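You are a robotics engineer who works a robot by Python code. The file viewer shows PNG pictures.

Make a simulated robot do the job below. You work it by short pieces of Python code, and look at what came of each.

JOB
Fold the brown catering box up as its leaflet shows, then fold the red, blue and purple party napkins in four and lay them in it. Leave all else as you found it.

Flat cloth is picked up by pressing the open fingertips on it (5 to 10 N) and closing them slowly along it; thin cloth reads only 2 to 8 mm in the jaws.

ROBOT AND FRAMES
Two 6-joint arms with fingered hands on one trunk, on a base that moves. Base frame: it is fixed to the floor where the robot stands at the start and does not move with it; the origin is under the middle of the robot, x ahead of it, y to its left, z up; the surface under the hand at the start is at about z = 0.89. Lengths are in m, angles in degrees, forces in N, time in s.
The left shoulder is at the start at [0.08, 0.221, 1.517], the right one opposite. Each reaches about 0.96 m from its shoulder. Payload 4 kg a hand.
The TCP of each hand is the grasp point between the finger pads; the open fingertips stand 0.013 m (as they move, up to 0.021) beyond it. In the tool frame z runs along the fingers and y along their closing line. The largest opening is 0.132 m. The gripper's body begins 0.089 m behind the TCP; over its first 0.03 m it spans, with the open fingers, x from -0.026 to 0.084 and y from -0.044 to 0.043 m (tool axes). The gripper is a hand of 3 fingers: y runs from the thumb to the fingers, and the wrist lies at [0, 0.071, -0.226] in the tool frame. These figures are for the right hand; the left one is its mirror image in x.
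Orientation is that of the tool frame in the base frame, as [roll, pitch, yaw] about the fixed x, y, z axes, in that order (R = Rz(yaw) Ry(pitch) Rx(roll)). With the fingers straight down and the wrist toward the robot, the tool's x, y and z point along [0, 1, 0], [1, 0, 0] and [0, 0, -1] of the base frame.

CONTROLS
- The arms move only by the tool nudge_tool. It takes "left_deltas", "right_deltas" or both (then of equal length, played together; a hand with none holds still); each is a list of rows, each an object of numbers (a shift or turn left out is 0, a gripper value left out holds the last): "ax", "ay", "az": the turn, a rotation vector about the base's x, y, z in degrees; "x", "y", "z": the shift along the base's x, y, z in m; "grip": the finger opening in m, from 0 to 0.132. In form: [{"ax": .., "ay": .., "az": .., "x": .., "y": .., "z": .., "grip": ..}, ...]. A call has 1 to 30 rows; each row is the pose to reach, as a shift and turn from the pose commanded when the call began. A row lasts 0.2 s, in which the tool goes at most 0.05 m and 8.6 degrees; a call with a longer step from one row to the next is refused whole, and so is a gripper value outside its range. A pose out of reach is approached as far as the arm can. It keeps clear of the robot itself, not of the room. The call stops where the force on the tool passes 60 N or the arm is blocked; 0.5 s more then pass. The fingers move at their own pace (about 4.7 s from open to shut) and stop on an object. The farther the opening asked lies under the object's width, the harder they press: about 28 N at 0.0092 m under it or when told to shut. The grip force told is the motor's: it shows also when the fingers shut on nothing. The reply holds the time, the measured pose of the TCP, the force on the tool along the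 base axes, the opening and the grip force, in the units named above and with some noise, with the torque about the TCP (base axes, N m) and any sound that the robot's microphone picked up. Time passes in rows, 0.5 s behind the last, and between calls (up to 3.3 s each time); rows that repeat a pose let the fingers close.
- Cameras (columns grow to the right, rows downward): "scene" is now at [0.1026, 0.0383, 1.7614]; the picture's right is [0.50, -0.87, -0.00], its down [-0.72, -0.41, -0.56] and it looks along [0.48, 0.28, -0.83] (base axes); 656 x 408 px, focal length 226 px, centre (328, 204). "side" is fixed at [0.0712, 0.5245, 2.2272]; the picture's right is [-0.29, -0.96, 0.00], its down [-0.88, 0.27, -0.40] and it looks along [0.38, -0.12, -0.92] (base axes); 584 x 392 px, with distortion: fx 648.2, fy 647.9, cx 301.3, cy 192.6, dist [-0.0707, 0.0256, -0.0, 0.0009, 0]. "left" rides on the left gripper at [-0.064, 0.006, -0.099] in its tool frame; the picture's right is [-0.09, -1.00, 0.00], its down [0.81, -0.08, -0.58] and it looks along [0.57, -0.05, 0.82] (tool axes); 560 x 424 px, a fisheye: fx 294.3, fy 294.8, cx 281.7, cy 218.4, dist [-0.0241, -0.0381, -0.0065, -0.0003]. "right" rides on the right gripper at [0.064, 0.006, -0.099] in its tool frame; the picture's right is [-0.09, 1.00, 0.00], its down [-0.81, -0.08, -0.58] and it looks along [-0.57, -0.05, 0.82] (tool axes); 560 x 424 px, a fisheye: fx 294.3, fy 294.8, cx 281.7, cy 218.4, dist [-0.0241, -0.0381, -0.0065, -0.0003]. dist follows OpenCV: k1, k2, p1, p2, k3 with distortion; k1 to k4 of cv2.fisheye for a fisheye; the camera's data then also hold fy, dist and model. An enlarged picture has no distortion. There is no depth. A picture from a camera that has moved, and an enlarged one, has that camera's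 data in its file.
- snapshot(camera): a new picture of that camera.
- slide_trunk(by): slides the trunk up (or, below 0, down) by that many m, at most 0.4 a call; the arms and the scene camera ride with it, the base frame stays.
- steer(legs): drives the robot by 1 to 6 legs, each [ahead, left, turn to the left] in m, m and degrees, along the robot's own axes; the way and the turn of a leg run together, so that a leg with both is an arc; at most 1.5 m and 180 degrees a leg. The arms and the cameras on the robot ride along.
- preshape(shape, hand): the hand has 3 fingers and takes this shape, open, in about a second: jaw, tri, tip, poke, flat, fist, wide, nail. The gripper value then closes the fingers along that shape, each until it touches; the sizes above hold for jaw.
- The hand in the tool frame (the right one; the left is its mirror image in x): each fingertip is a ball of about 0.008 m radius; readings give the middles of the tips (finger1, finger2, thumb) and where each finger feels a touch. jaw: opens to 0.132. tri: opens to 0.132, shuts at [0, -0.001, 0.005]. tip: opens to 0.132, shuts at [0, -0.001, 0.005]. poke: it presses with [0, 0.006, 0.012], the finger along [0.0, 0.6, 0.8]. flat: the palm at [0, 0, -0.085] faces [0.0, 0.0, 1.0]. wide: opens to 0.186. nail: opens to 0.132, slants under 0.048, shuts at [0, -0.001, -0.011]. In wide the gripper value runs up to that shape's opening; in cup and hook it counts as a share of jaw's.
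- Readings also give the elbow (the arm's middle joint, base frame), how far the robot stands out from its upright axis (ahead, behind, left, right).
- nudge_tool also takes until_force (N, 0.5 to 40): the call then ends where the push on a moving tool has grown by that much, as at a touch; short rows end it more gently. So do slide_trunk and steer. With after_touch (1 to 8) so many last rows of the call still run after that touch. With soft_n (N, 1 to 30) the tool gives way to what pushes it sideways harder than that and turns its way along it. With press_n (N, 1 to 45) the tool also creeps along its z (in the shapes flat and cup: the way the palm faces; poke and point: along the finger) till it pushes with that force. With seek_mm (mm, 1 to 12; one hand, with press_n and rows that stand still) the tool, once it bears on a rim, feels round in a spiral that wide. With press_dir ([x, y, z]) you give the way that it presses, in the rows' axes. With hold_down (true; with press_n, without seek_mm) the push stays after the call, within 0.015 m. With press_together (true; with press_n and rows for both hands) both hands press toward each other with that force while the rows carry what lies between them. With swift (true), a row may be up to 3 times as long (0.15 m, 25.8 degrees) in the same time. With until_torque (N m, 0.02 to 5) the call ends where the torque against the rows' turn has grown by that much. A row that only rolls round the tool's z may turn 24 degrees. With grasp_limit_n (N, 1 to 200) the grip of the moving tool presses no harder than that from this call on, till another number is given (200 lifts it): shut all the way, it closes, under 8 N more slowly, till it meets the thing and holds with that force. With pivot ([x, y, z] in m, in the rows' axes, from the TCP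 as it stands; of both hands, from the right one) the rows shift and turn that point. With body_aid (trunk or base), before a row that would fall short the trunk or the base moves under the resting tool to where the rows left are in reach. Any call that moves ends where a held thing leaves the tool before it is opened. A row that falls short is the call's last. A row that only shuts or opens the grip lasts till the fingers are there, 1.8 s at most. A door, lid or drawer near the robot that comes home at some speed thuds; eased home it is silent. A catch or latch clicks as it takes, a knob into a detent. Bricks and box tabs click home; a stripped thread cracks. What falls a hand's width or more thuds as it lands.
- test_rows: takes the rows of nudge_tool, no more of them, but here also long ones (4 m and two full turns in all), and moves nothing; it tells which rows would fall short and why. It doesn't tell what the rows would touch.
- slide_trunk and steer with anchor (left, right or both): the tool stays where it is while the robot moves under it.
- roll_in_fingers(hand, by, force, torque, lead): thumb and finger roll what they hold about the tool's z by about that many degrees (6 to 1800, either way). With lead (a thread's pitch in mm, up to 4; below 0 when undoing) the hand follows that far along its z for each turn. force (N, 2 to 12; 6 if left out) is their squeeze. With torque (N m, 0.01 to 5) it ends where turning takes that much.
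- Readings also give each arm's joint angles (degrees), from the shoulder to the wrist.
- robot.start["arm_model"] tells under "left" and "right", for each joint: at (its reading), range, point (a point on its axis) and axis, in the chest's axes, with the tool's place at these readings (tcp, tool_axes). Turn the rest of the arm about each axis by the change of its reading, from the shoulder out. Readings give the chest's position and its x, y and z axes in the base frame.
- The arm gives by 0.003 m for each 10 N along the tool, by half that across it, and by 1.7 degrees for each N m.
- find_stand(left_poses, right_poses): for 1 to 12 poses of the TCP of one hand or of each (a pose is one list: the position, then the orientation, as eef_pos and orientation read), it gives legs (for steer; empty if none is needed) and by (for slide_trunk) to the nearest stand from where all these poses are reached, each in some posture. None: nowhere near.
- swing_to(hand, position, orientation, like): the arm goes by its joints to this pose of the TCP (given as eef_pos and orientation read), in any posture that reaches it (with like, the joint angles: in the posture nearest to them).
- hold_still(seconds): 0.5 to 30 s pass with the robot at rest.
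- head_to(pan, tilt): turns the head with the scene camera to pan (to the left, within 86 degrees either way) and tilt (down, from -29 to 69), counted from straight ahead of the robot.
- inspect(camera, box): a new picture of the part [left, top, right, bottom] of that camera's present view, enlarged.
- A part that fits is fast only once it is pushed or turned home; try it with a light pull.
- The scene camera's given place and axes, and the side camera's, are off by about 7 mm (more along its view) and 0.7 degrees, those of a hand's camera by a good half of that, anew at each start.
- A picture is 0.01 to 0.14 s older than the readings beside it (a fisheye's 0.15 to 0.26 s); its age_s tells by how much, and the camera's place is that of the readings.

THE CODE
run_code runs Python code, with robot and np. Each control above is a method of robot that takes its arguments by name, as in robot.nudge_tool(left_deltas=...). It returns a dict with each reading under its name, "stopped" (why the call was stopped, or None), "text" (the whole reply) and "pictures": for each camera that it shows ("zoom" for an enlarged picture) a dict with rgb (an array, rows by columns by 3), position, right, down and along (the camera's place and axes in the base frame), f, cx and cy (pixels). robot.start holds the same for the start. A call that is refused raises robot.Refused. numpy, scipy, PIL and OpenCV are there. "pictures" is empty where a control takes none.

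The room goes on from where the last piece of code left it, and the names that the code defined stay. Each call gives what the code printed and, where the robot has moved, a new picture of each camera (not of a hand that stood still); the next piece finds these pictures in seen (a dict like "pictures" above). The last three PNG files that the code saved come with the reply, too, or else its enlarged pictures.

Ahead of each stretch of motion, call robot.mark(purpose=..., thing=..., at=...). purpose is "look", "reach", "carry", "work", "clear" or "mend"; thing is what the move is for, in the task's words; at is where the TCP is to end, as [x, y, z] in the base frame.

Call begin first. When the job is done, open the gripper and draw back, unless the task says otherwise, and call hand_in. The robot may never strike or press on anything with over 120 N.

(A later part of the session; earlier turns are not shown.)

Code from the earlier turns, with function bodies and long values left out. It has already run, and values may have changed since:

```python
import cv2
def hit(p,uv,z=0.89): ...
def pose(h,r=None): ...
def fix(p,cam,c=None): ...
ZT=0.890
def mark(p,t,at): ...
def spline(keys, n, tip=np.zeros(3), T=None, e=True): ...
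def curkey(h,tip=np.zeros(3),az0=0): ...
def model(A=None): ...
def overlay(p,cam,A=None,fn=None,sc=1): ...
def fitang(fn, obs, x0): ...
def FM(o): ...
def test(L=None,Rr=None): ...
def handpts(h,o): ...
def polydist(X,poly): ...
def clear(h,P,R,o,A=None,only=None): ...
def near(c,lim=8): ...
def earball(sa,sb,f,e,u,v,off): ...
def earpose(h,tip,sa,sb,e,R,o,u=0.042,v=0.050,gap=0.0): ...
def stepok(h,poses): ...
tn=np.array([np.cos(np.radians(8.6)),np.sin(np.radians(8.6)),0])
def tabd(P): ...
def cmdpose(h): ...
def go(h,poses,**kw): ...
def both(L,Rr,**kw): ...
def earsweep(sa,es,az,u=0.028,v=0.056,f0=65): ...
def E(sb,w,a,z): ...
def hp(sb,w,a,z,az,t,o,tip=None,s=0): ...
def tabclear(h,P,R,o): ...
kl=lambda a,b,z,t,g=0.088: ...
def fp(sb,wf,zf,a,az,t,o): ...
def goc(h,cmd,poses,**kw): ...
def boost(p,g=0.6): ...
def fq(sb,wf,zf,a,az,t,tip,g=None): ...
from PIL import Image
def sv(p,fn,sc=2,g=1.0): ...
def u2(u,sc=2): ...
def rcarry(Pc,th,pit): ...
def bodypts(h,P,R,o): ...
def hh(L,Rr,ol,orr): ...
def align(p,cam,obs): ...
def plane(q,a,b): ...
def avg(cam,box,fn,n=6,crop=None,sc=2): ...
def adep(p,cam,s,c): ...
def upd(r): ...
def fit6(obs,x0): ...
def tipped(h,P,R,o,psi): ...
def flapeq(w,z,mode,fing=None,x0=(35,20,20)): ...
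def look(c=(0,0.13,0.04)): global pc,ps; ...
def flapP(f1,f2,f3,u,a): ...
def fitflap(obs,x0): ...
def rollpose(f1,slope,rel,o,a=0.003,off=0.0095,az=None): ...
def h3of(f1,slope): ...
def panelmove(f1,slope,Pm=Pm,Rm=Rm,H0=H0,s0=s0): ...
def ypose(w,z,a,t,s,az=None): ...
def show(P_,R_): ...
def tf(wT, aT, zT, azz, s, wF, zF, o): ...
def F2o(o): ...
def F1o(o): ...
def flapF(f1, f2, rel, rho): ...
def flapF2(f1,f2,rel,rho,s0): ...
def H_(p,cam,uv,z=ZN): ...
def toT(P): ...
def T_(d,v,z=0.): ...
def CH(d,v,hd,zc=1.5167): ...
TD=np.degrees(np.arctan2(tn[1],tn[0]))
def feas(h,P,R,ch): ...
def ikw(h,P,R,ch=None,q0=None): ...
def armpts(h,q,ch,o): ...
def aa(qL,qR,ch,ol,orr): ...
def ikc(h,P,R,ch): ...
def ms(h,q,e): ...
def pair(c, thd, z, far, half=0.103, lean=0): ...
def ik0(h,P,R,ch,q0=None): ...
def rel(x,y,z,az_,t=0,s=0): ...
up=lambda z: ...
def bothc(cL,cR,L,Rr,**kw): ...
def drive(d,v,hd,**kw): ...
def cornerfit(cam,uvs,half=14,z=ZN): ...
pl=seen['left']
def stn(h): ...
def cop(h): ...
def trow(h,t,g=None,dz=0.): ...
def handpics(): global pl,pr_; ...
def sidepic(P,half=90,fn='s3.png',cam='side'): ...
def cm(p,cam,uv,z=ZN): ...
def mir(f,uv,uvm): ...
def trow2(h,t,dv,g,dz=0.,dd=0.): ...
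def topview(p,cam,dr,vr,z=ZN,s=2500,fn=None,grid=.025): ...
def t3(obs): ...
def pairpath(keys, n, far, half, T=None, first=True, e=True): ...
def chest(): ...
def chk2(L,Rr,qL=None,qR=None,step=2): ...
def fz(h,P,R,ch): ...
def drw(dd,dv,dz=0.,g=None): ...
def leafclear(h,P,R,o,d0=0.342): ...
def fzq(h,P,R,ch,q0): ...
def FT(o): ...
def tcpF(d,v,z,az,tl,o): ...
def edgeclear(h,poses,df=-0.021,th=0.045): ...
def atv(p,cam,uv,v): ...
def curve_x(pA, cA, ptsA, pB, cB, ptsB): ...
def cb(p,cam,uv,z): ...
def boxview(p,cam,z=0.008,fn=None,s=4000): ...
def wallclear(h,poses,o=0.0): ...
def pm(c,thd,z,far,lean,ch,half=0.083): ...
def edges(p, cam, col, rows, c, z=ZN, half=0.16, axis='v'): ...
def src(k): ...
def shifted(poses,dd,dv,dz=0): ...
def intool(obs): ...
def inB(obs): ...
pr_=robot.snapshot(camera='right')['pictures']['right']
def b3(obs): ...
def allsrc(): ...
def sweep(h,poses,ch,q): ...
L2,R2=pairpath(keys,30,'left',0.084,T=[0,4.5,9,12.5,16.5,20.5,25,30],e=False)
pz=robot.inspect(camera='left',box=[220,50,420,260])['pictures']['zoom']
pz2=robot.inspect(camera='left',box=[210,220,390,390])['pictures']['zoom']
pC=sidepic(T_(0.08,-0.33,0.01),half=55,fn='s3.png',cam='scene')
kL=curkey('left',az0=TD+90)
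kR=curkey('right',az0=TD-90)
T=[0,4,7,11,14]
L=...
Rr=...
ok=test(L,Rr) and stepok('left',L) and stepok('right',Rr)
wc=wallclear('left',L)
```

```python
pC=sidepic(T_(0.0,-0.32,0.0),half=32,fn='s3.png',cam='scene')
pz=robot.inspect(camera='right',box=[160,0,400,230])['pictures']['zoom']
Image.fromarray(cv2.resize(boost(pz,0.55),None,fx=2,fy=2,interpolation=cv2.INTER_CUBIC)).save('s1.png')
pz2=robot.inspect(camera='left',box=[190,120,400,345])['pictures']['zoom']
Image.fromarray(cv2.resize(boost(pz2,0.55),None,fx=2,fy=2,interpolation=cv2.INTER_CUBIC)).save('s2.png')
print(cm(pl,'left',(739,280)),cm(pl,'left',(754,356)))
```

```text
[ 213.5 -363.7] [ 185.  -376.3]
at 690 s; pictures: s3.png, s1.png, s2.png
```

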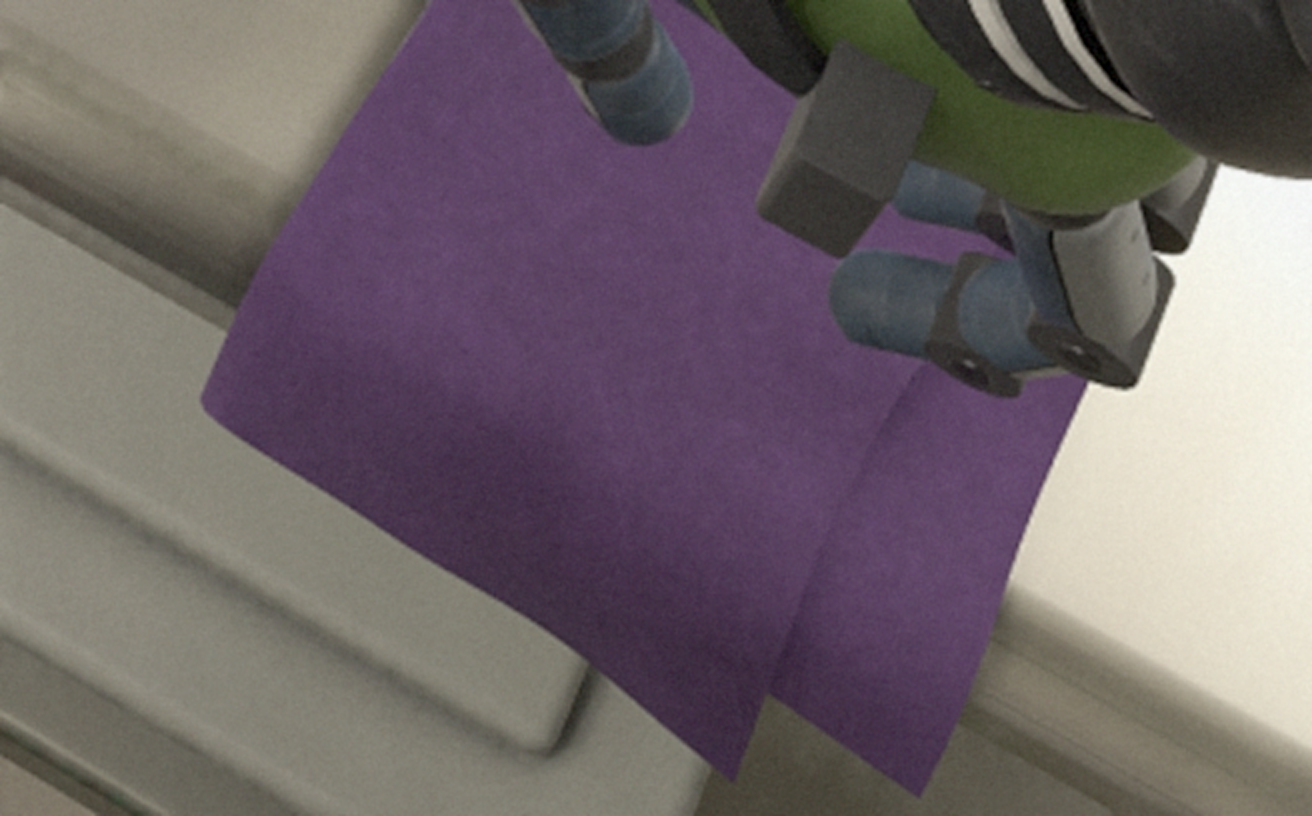

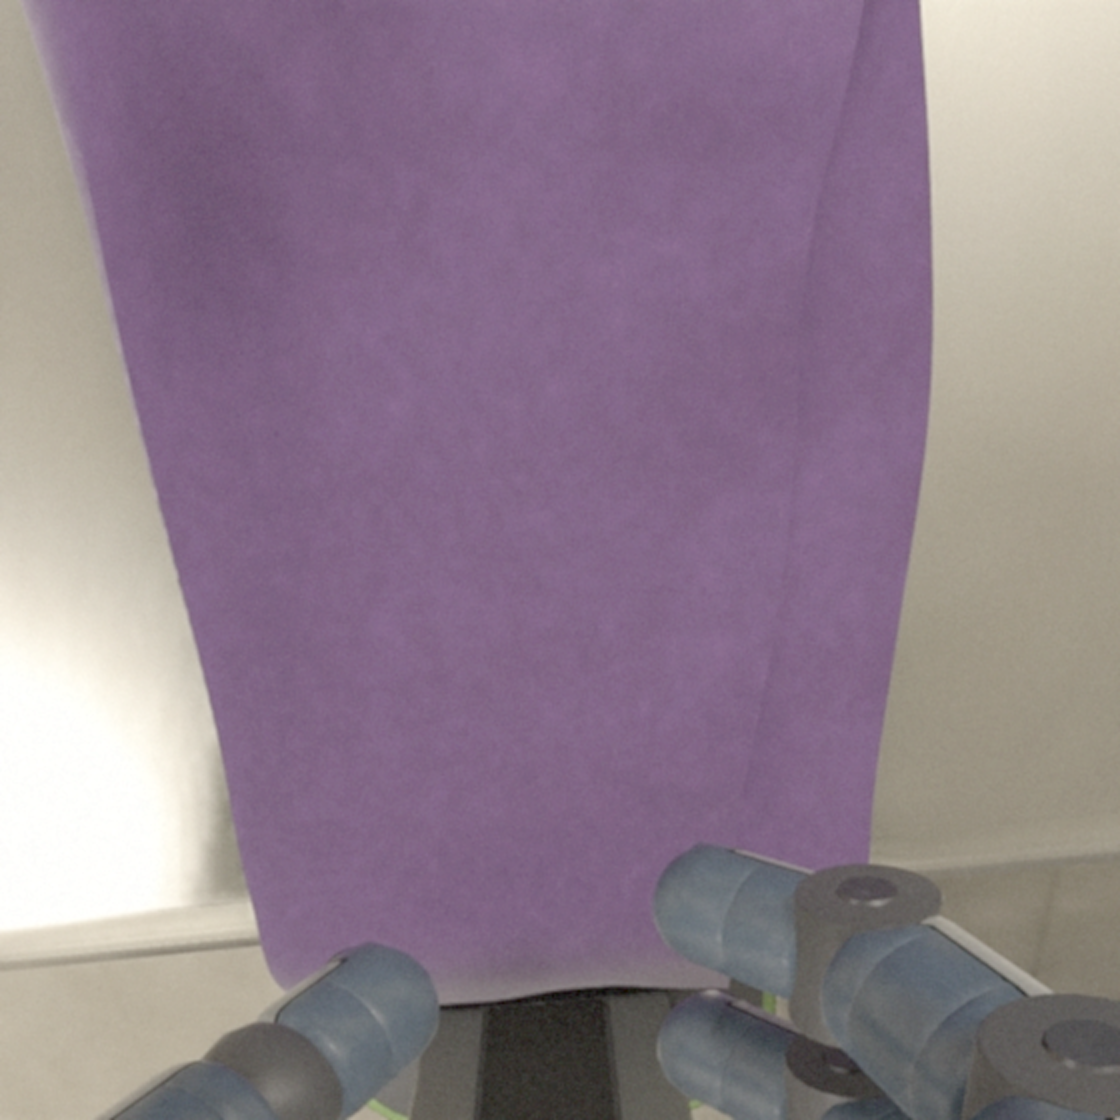

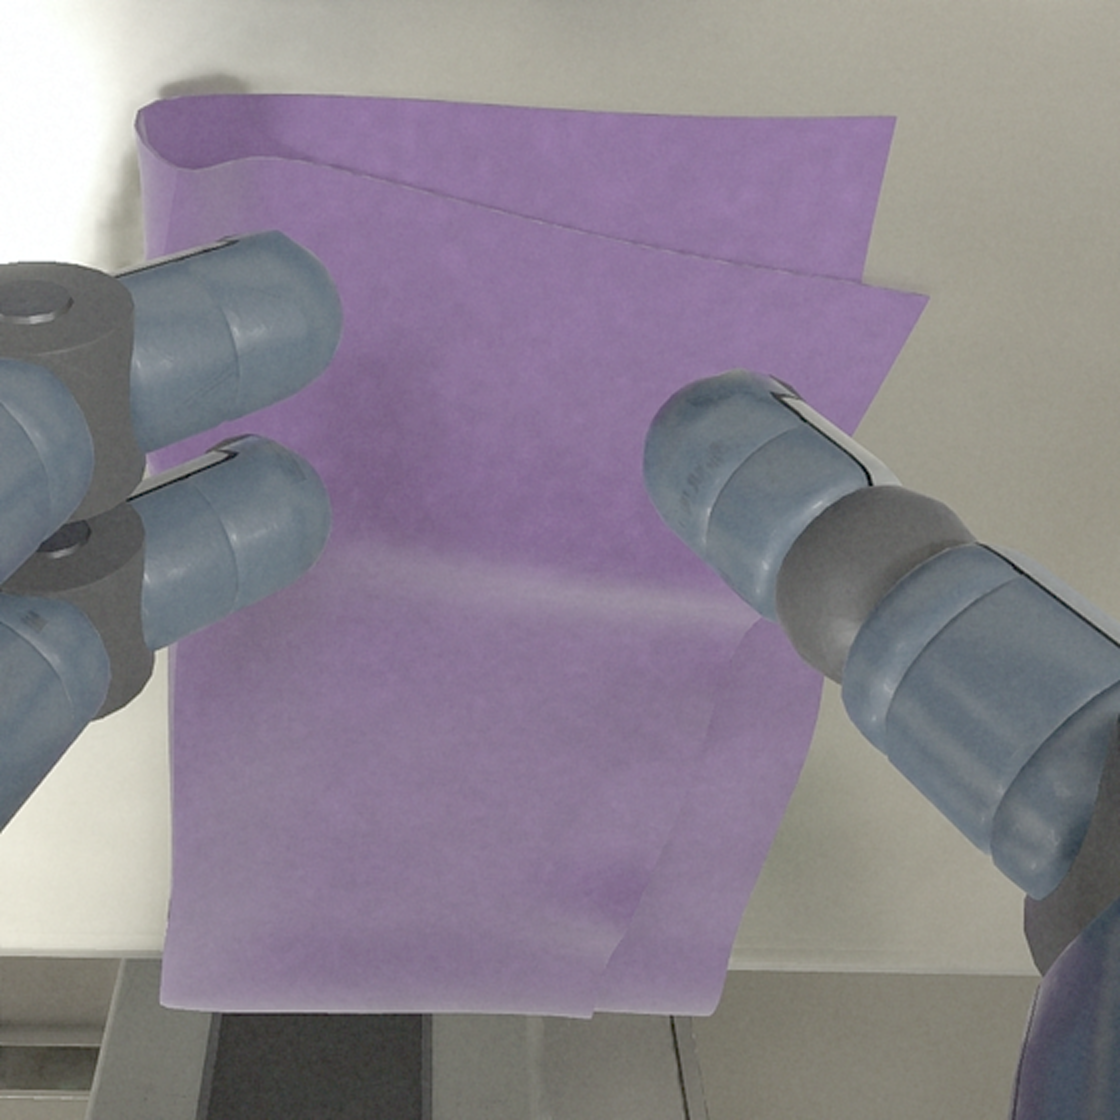

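```python
print('top hem',[cm(pz,'right',uv,ZT+0.004).tolist() for uv in ((863,5),(820,200),(800,400),(787,570),(765,700),(745,800))])
print('bottom hem',[cm(pz,'right',uv,ZT+0.002).tolist() for uv in ((920,5),(932,250),(920,470),(895,650),(872,820))])
print('fold',[cm(pz,'right',uv,ZT+0.006).tolist() for uv in ((25,5),(100,250),(160,500),(215,720),(255,920))])
print('top far edge',[cm(pz2,'left',uv,ZT+0.003).tolist() for uv in ((300,157),(560,222),(860,283),(929,296),(853,428),(755,622),(705,745),(660,870))])
print('bottom far edge',[cm(pz2,'left',uv,ZT+0.002).tolist() for uv in ((200,95),(560,108),(896,117),(862,282))])
def hitv(p,cam,uv,v):
    a=toT(hit(fix(p,cam),u2(uv),ZT)); b=toT(hit(fix(p,cam),u2(uv),ZT-0.05)); t=(v-a[1])/(b[1]-a[1]); return (1000*(a+t*(b-a))).round(1)
for nm,uv in (('top near',(737,782)),('bottom near',(920,798)),('fold near',(203,403))): print(nm,[(z,cm(pC,'scene',uv,ZT+z).tolist()) for z in (0,-0.01,-0.02,-0.03)])
```

```text
top hem [[131.3, -367.3], [111.4, -362.6], [86.5, -360.8], [61.1, -359.8], [38.5, -356.4], [18.6, -352.9]]
bottom hem [[131.0, -375.8], [104.1, -381.0], [74.5, -382.8], [44.9, -381.6], [10.7, -380.4]]
fold [[140.2, -253.5], [114.7, -254.1], [82.2, -252.1], [45.6, -250.3], [3.0, -246.0]]
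top far edge [[201.0, -277.0], [193.6, -316.4], [186.7, -365.2], [185.3, -377.0], [159.7, -371.0], [115.1, -363.3], [81.4, -360.0], [41.3, -357.3]]
bottom far edge [[208.8, -262.6], [210.9, -314.4], [213.3, -364.1], [186.5, -365.9]]
top near [(0, [-48.0, -350.2]), (-0.01, [-45.6, -351.5]), (-0.02, [-43.2, -352.8]), (-0.03, [-40.8, -354.2])]
bottom near [(0, [-34.5, -378.2]), (-0.01, [-32.0, -379.9]), (-0.02, [-29.5, -381.5]), (-0.03, [-26.9, -383.2])]
fold near [(0, [-38.4, -244.4]), (-0.01, [-35.9, -244.5]), (-0.02, [-33.4, -244.7]), (-0.03, [-30.9, -244.8])]
at 690 s; pictures: none, as the robot has not moved
```

```python
kL=curkey('left',az0=TD+90); kR=curkey('right',az0=TD-90)
tL=T_(0.162,-0.339,0.018); tR=T_(0.015,-0.320,0.018)
L=spline([kL,(tL+up(0.02)+tn*0.003,TD+84,-0.2,0,0.028),(tL,TD+83,-0.4,0,0.028)],9)
Rr=spline([kR,(tR+up(0.02),TD-96,-0.5,0,0.028),(tR,TD-97,-0.5,0,0.028)],9)
assert test(L,Rr); QL,QR=chk2(L,Rr); c=aa(QL[-1],QR[-1],chest(),0.028,0.028); print(c)
if c[0]>15:
    mark('mend','purple napkin',tL-up(0.003))
    r=both(L,Rr); stn('left'); stn('right')
    BASE={h:(np.array(r[h+'_ft_force']),np.array(r[h+'_moment'])) for h in ('left','right')}
    r=upd(robot.nudge_tool(left_deltas=[dict(z=0.0)]*7,right_deltas=[dict(z=0.0)]*7,press_n=5.5))
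    for h in ('left','right'): stn(h); cop(h); print(curkey(h)[1:4])
    handpics()
    im1=topview(pl,'left',(-0.07,0.25),(-0.44,-0.20),z=ZT+0.003,s=2600); im2=topview(pr_,'right',(-0.07,0.25),(-0.44,-0.20),z=ZT+0.003,s=2600); Image.fromarray(np.hstack([im1,im2])).save('s3.png')
```

```text
left bad [] min margin 31.4 end [-26.  19.  70.  38. -77. 105.]
right bad [] min margin 25.8 end [-20. -12. 107.  36. -77. 114.]
[(57, 'ball', 'cam'), (47, 'ball', 'cam'), (38, 'ball', 'cam'), (32, 'ball', 'cam'), (29, 'ball', 'cam')]
(29, 'ball', 'cam')
  left t 691.9 None tcp [ 162.4 -339.1   17.4] tips [[177.5, -318.9, 12.4], [153.1, -316.2, 13.2], [159.5, -362.4, 13.3]] 
     touch [] F [ 0.9 -0.4  1.6] open 0.029 gf 0.0
  right t 691.9 None tcp [  15.7 -320.3   17.4] tips [[24.5, -343.7, 12.1], [0.9, -340.9, 12.6], [19.5, -298.0, 13.6]] 
     touch [] F [ 0.4 -0.3 -0.1] open 0.0273 gf 0.1
  left t 693.8 None tcp [ 162. -339.   15.] tips [[177.1, -318.9, 10.0], [152.7, -316.1, 10.7], [159.1, -362.3, 11.0]] 
     touch [] F [ 0.4 -1.2  4.7] open 0.0293 gf 0.0
     left F tool [ 0.4 -0.8 -3.1] M [-0.001  0.02   0.   ] cop y 3.5 tips [[-0.0125, 0.0218, 0.0051], [0.012, 0.0216, 0.0042], [0.0001, -0.0235, 0.004]]
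(np.float64(91.7), np.float64(7.0164775638926606e-15), np.float64(-0.3))
  right t 693.8 None tcp [  15.3 -320.5   14.6] tips [[24.1, -343.9, 9.3], [0.4, -341.0, 9.8], [19.0, -298.1, 10.8]] 
     touch [] F [ 0.5 -0.6  4.5] open 0.0287 gf 0.0
     right F tool [ 0.2  0.4 -4.6] M [-0.032  0.059  0.001] cop y 5.9 tips [[0.0115, 0.0221, 0.0056], [-0.0123, 0.0221, 0.0051], [0.001, -0.0227, 0.0035]]
(np.float64(-88.3), np.float64(-0.8000000000000081), np.float64(6.74953648589933e-18))
at 694 s; pictures: scene, right, left, side, s1.png, s2.png, s3.png
```

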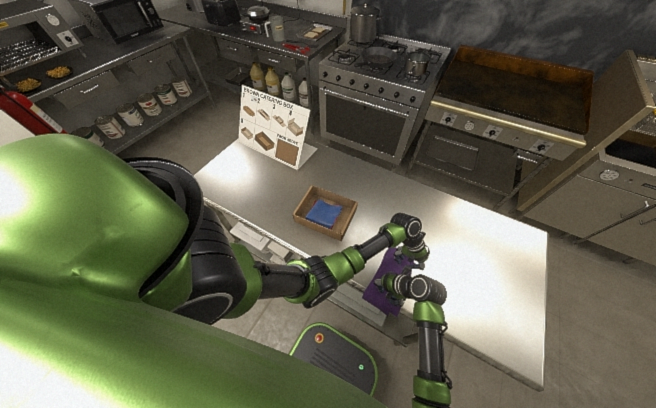

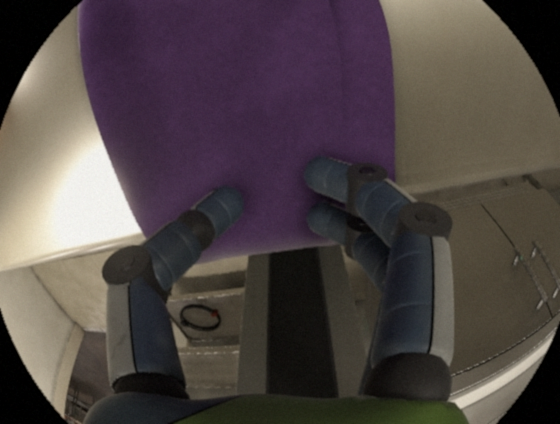

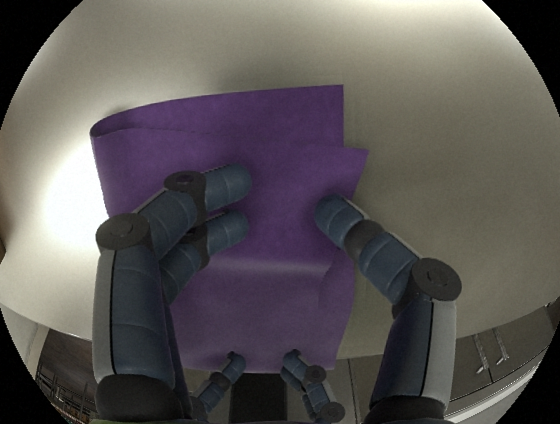

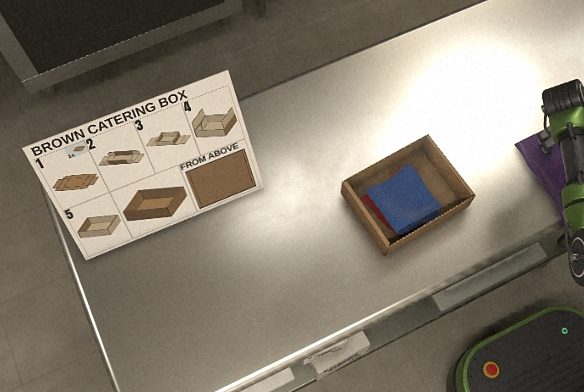

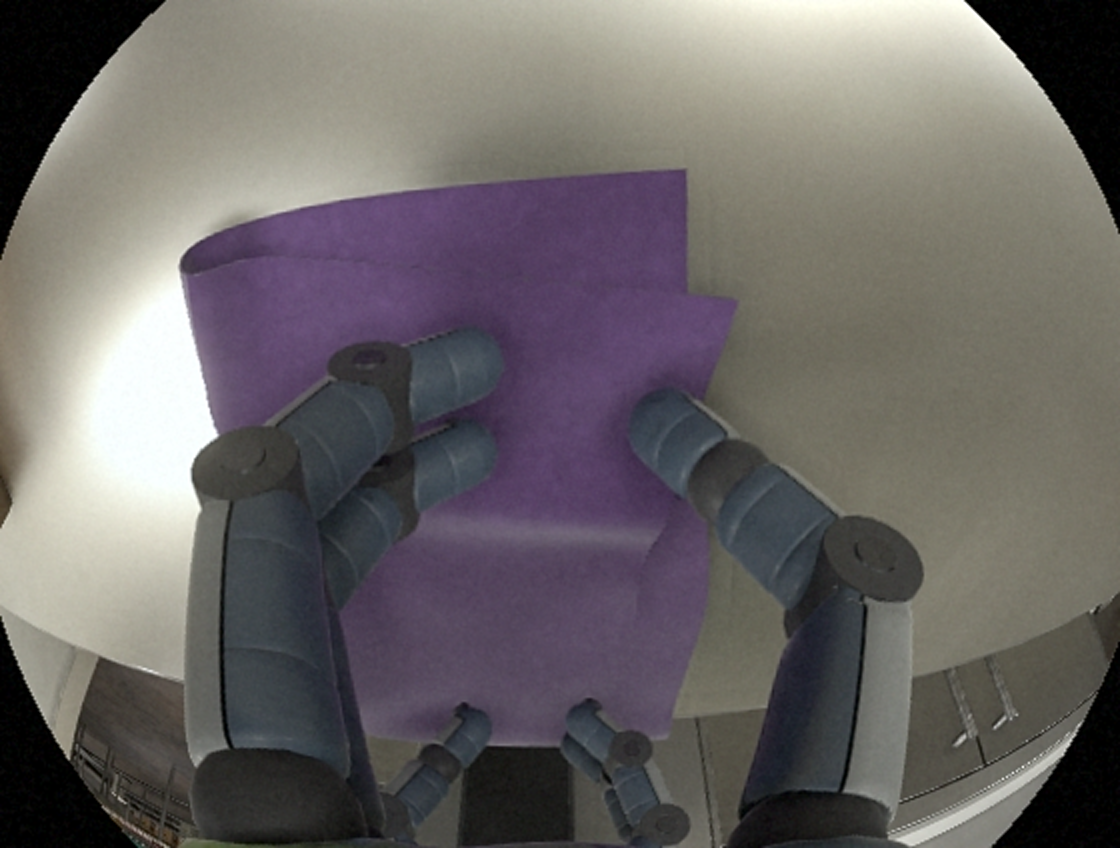

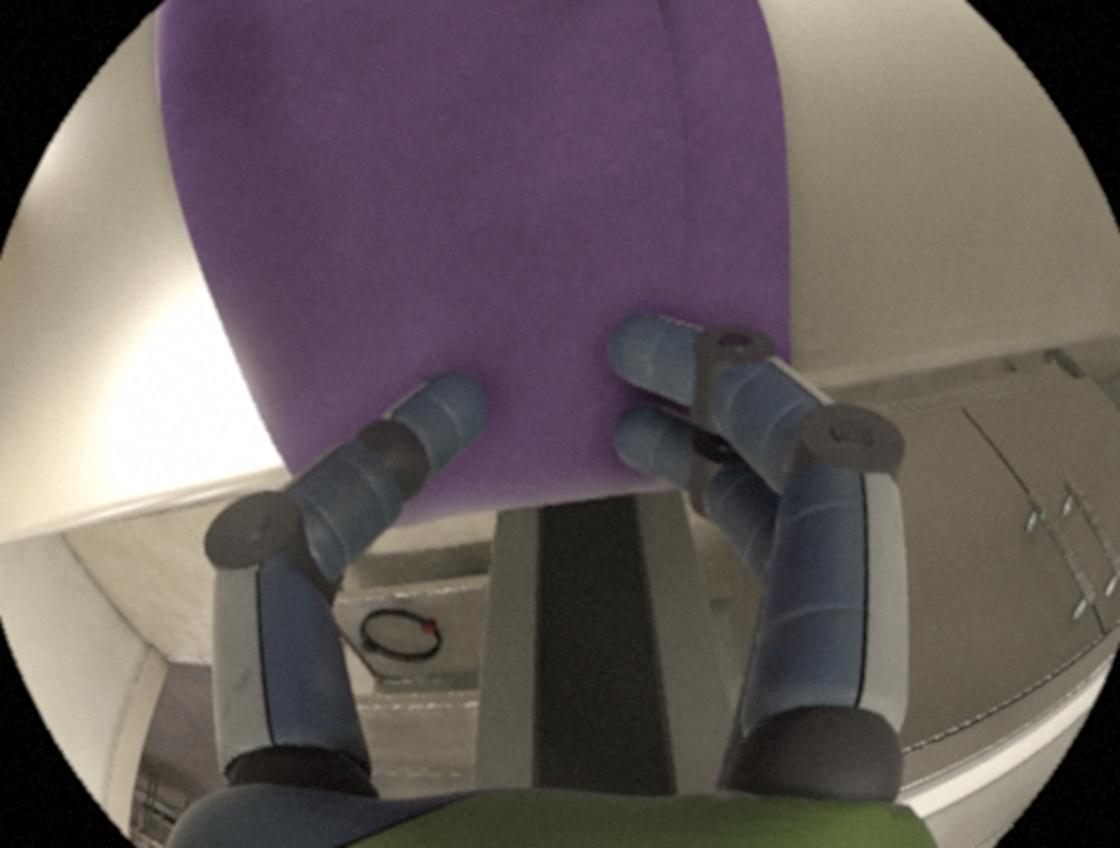

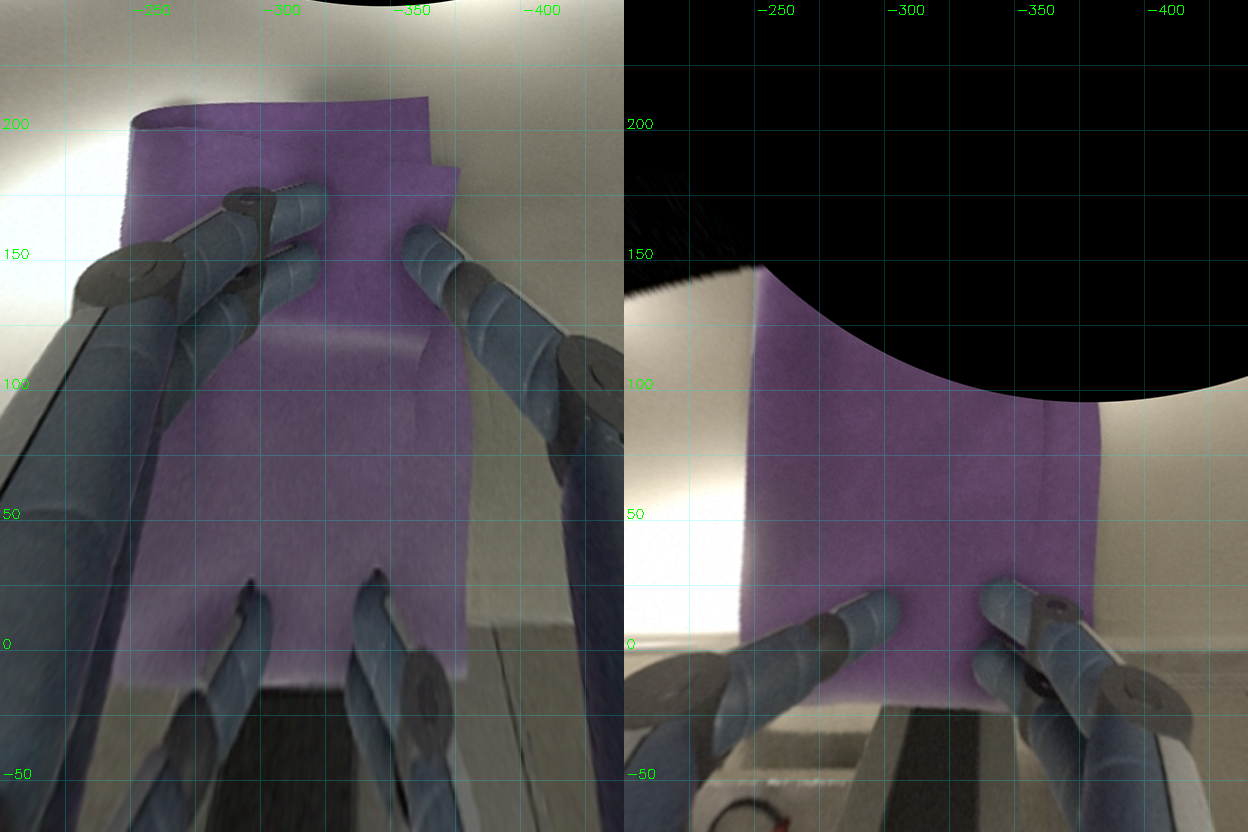

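```python
G=(0.025,0.021,0.017,0.013,0.009,0.005,0.0)
r=upd(robot.nudge_tool(left_deltas=[dict(z=0.0,grip=g) for g in G],right_deltas=[dict(z=0.0,grip=g) for g in G],press_n=5.5,grasp_limit_n=10))
for h in ('left','right'): stn(h); cop(h)
handpics()
im1=topview(pl,'left',(-0.07,0.25),(-0.44,-0.20),z=ZT+0.003,s=2600); im2=topview(pr_,'right',(-0.07,0.25),(-0.44,-0.20),z=ZT+0.003,s=2600); Image.fromarray(np.hstack([im1,im2])).save('s3.png')
```

```text
left t 697.8 None tcp [ 162.  -338.9   13.1] tips [[174.3, -331.6, 10.5], [151.1, -330.3, 9.1], [160.6, -346.8, 11.3]] 
     touch [] F [ 1.5 -0.8  4.6] open 0.0081 gf 9.7
     left F tool [-0.6 -0.3 -3. ] M [-0.091  0.047  0.011] cop y 31.8 tips [[-0.0113, 0.0087, 0.0027], [0.0119, 0.0072, 0.004], [0.0005, -0.008, 0.0018]]
  right t 697.8 None tcp [  15.5 -320.5   12.8] tips [[26.9, -329.0, 10.1], [2.3, -326.1, 8.9], [16.3, -314.1, 11.2]] 
     touch [] F [ 0.6 -1.2  5.9] open 0.0064 gf 10.6
     right F tool [ 0.4  1.  -6. ] M [-0.011  0.02   0.01 ] cop y -0.4 tips [[0.0123, 0.007, 0.0028], [-0.0124, 0.0071, 0.004], [0.0, -0.0065, 0.0015]]
at 698 s; pictures: scene, right, left, side, s1.png, s2.png, s3.png
```

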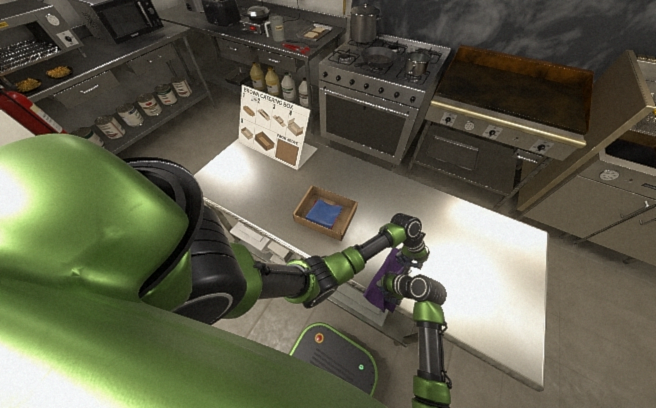

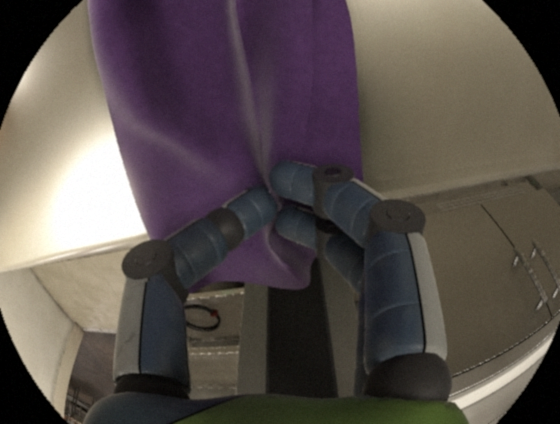

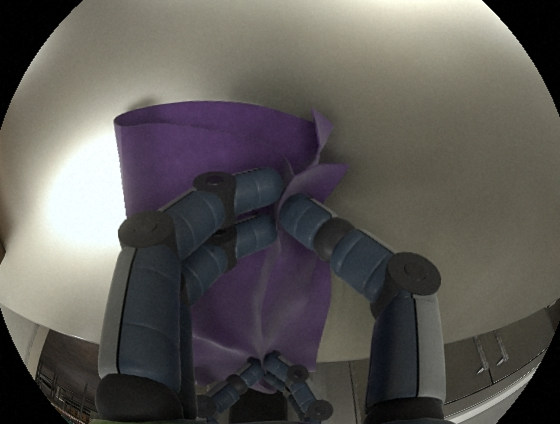

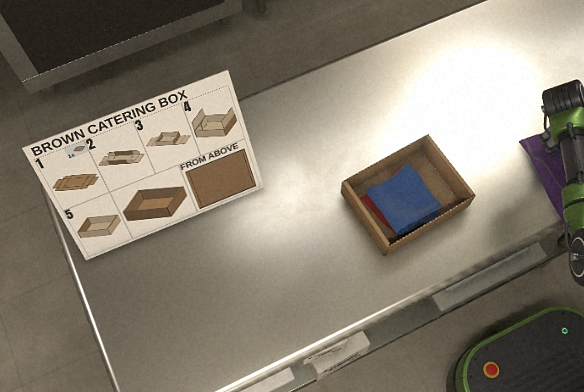

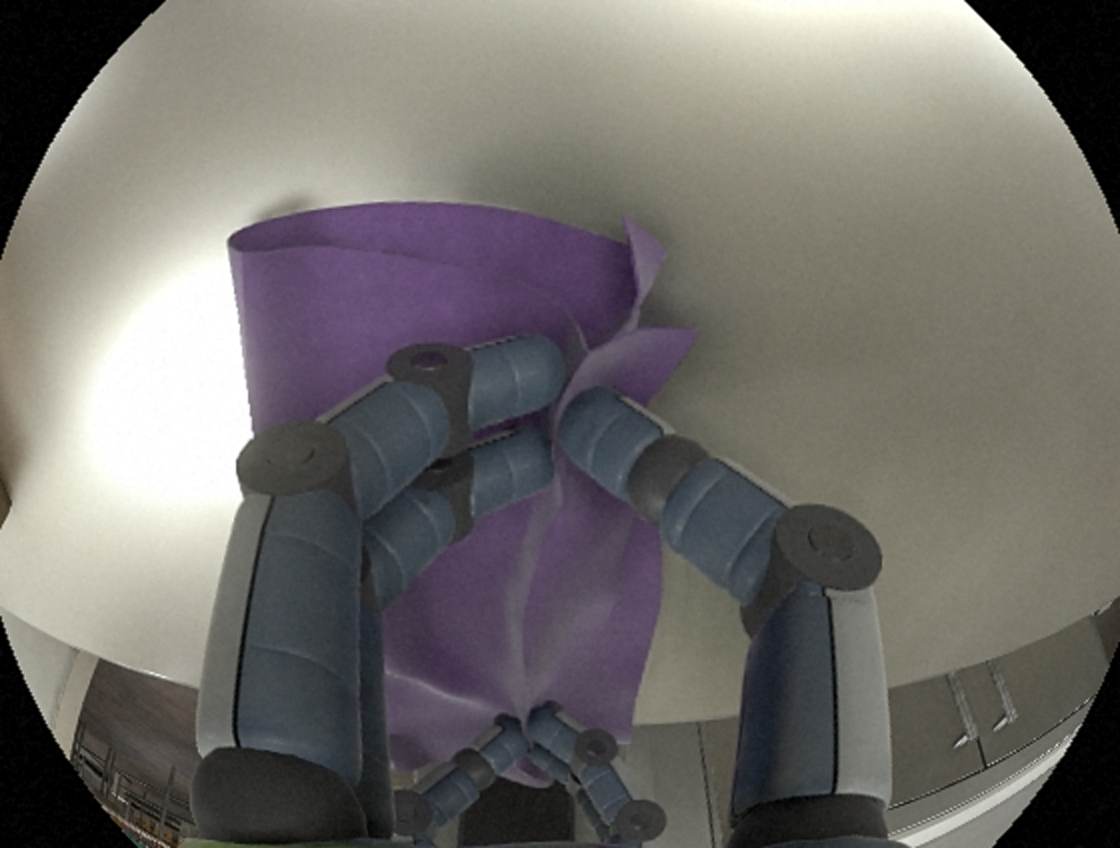

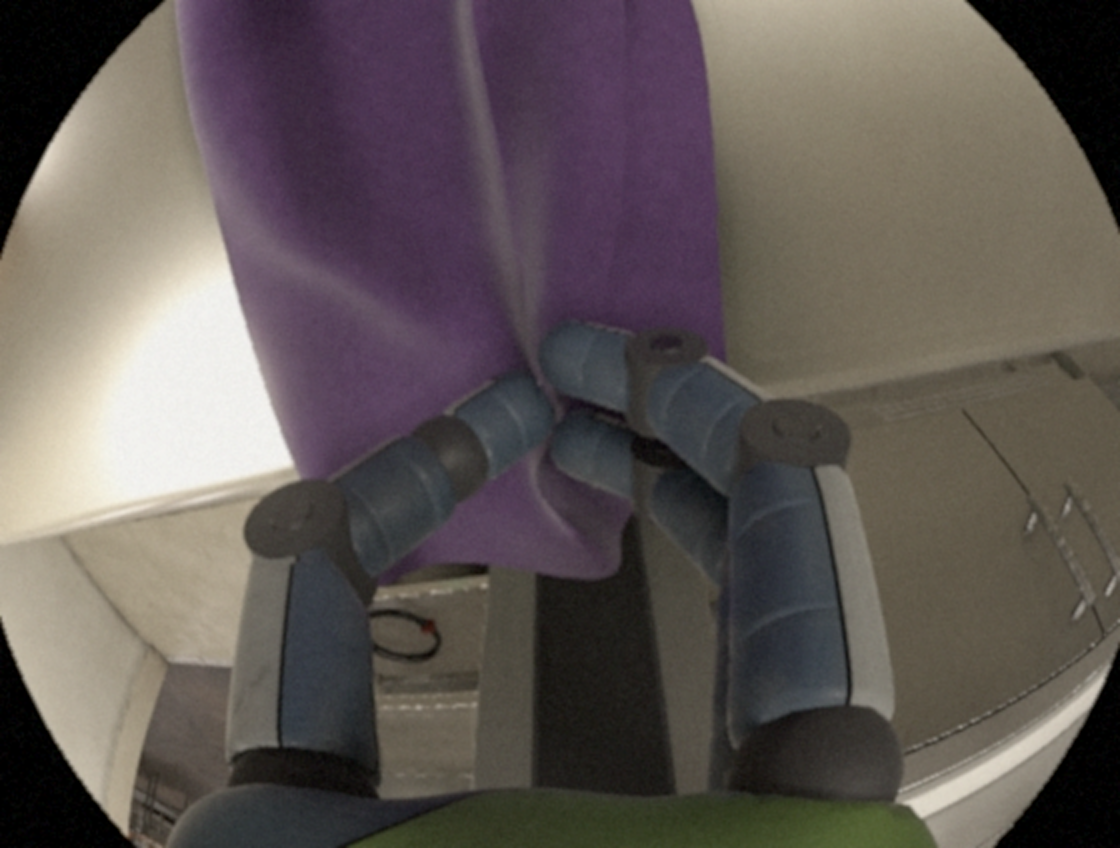

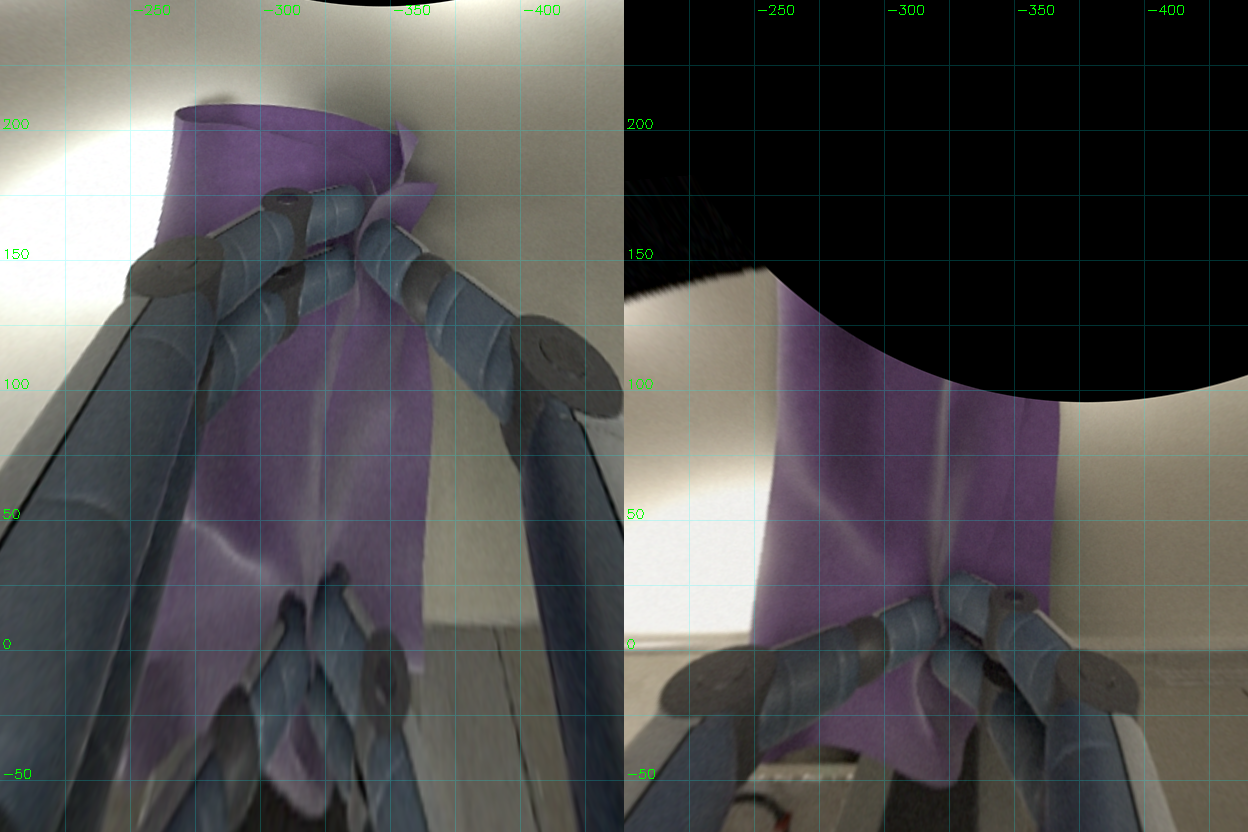

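```python
mark('mend','purple napkin',pose('left')[0]+up(0.03))
r=upd(robot.nudge_tool(left_deltas=[drw(0,0,0.004),drw(0.001,0,0.011),drw(0.002,0,0.020),drw(0.003,0,0.027),drw(0.004,0,0.031)],right_deltas=[drw(0,0,z) for z in (0.004,0.011,0.020,0.027,0.031)]))
for h in ('left','right'): stn(h)
handpics()
pC=sidepic(T_(0.04,-0.32,0.0),half=45,fn='s3.png',cam='scene')
```

```text
left t 699.4 None tcp [ 165.6 -339.    42.4] tips [[177.7, -332.9, 38.6], [154.9, -331.1, 38.0], [164.9, -345.0, 41.2]] 
     touch [] F [ 1.3 -0.5  0.4] open 0.0046 gf 10.2
  right t 699.4 None tcp [  15.5 -320.3   41.8] tips [[27.3, -327.9, 37.5], [3.0, -325.0, 38.0], [16.9, -314.1, 38.9]] 
     touch [] F [ 0.9 -0.1 -0.8] open 0.0035 gf 10.3
at 700 s; pictures: scene, right, left, side, s1.png, s2.png, s3.png
```

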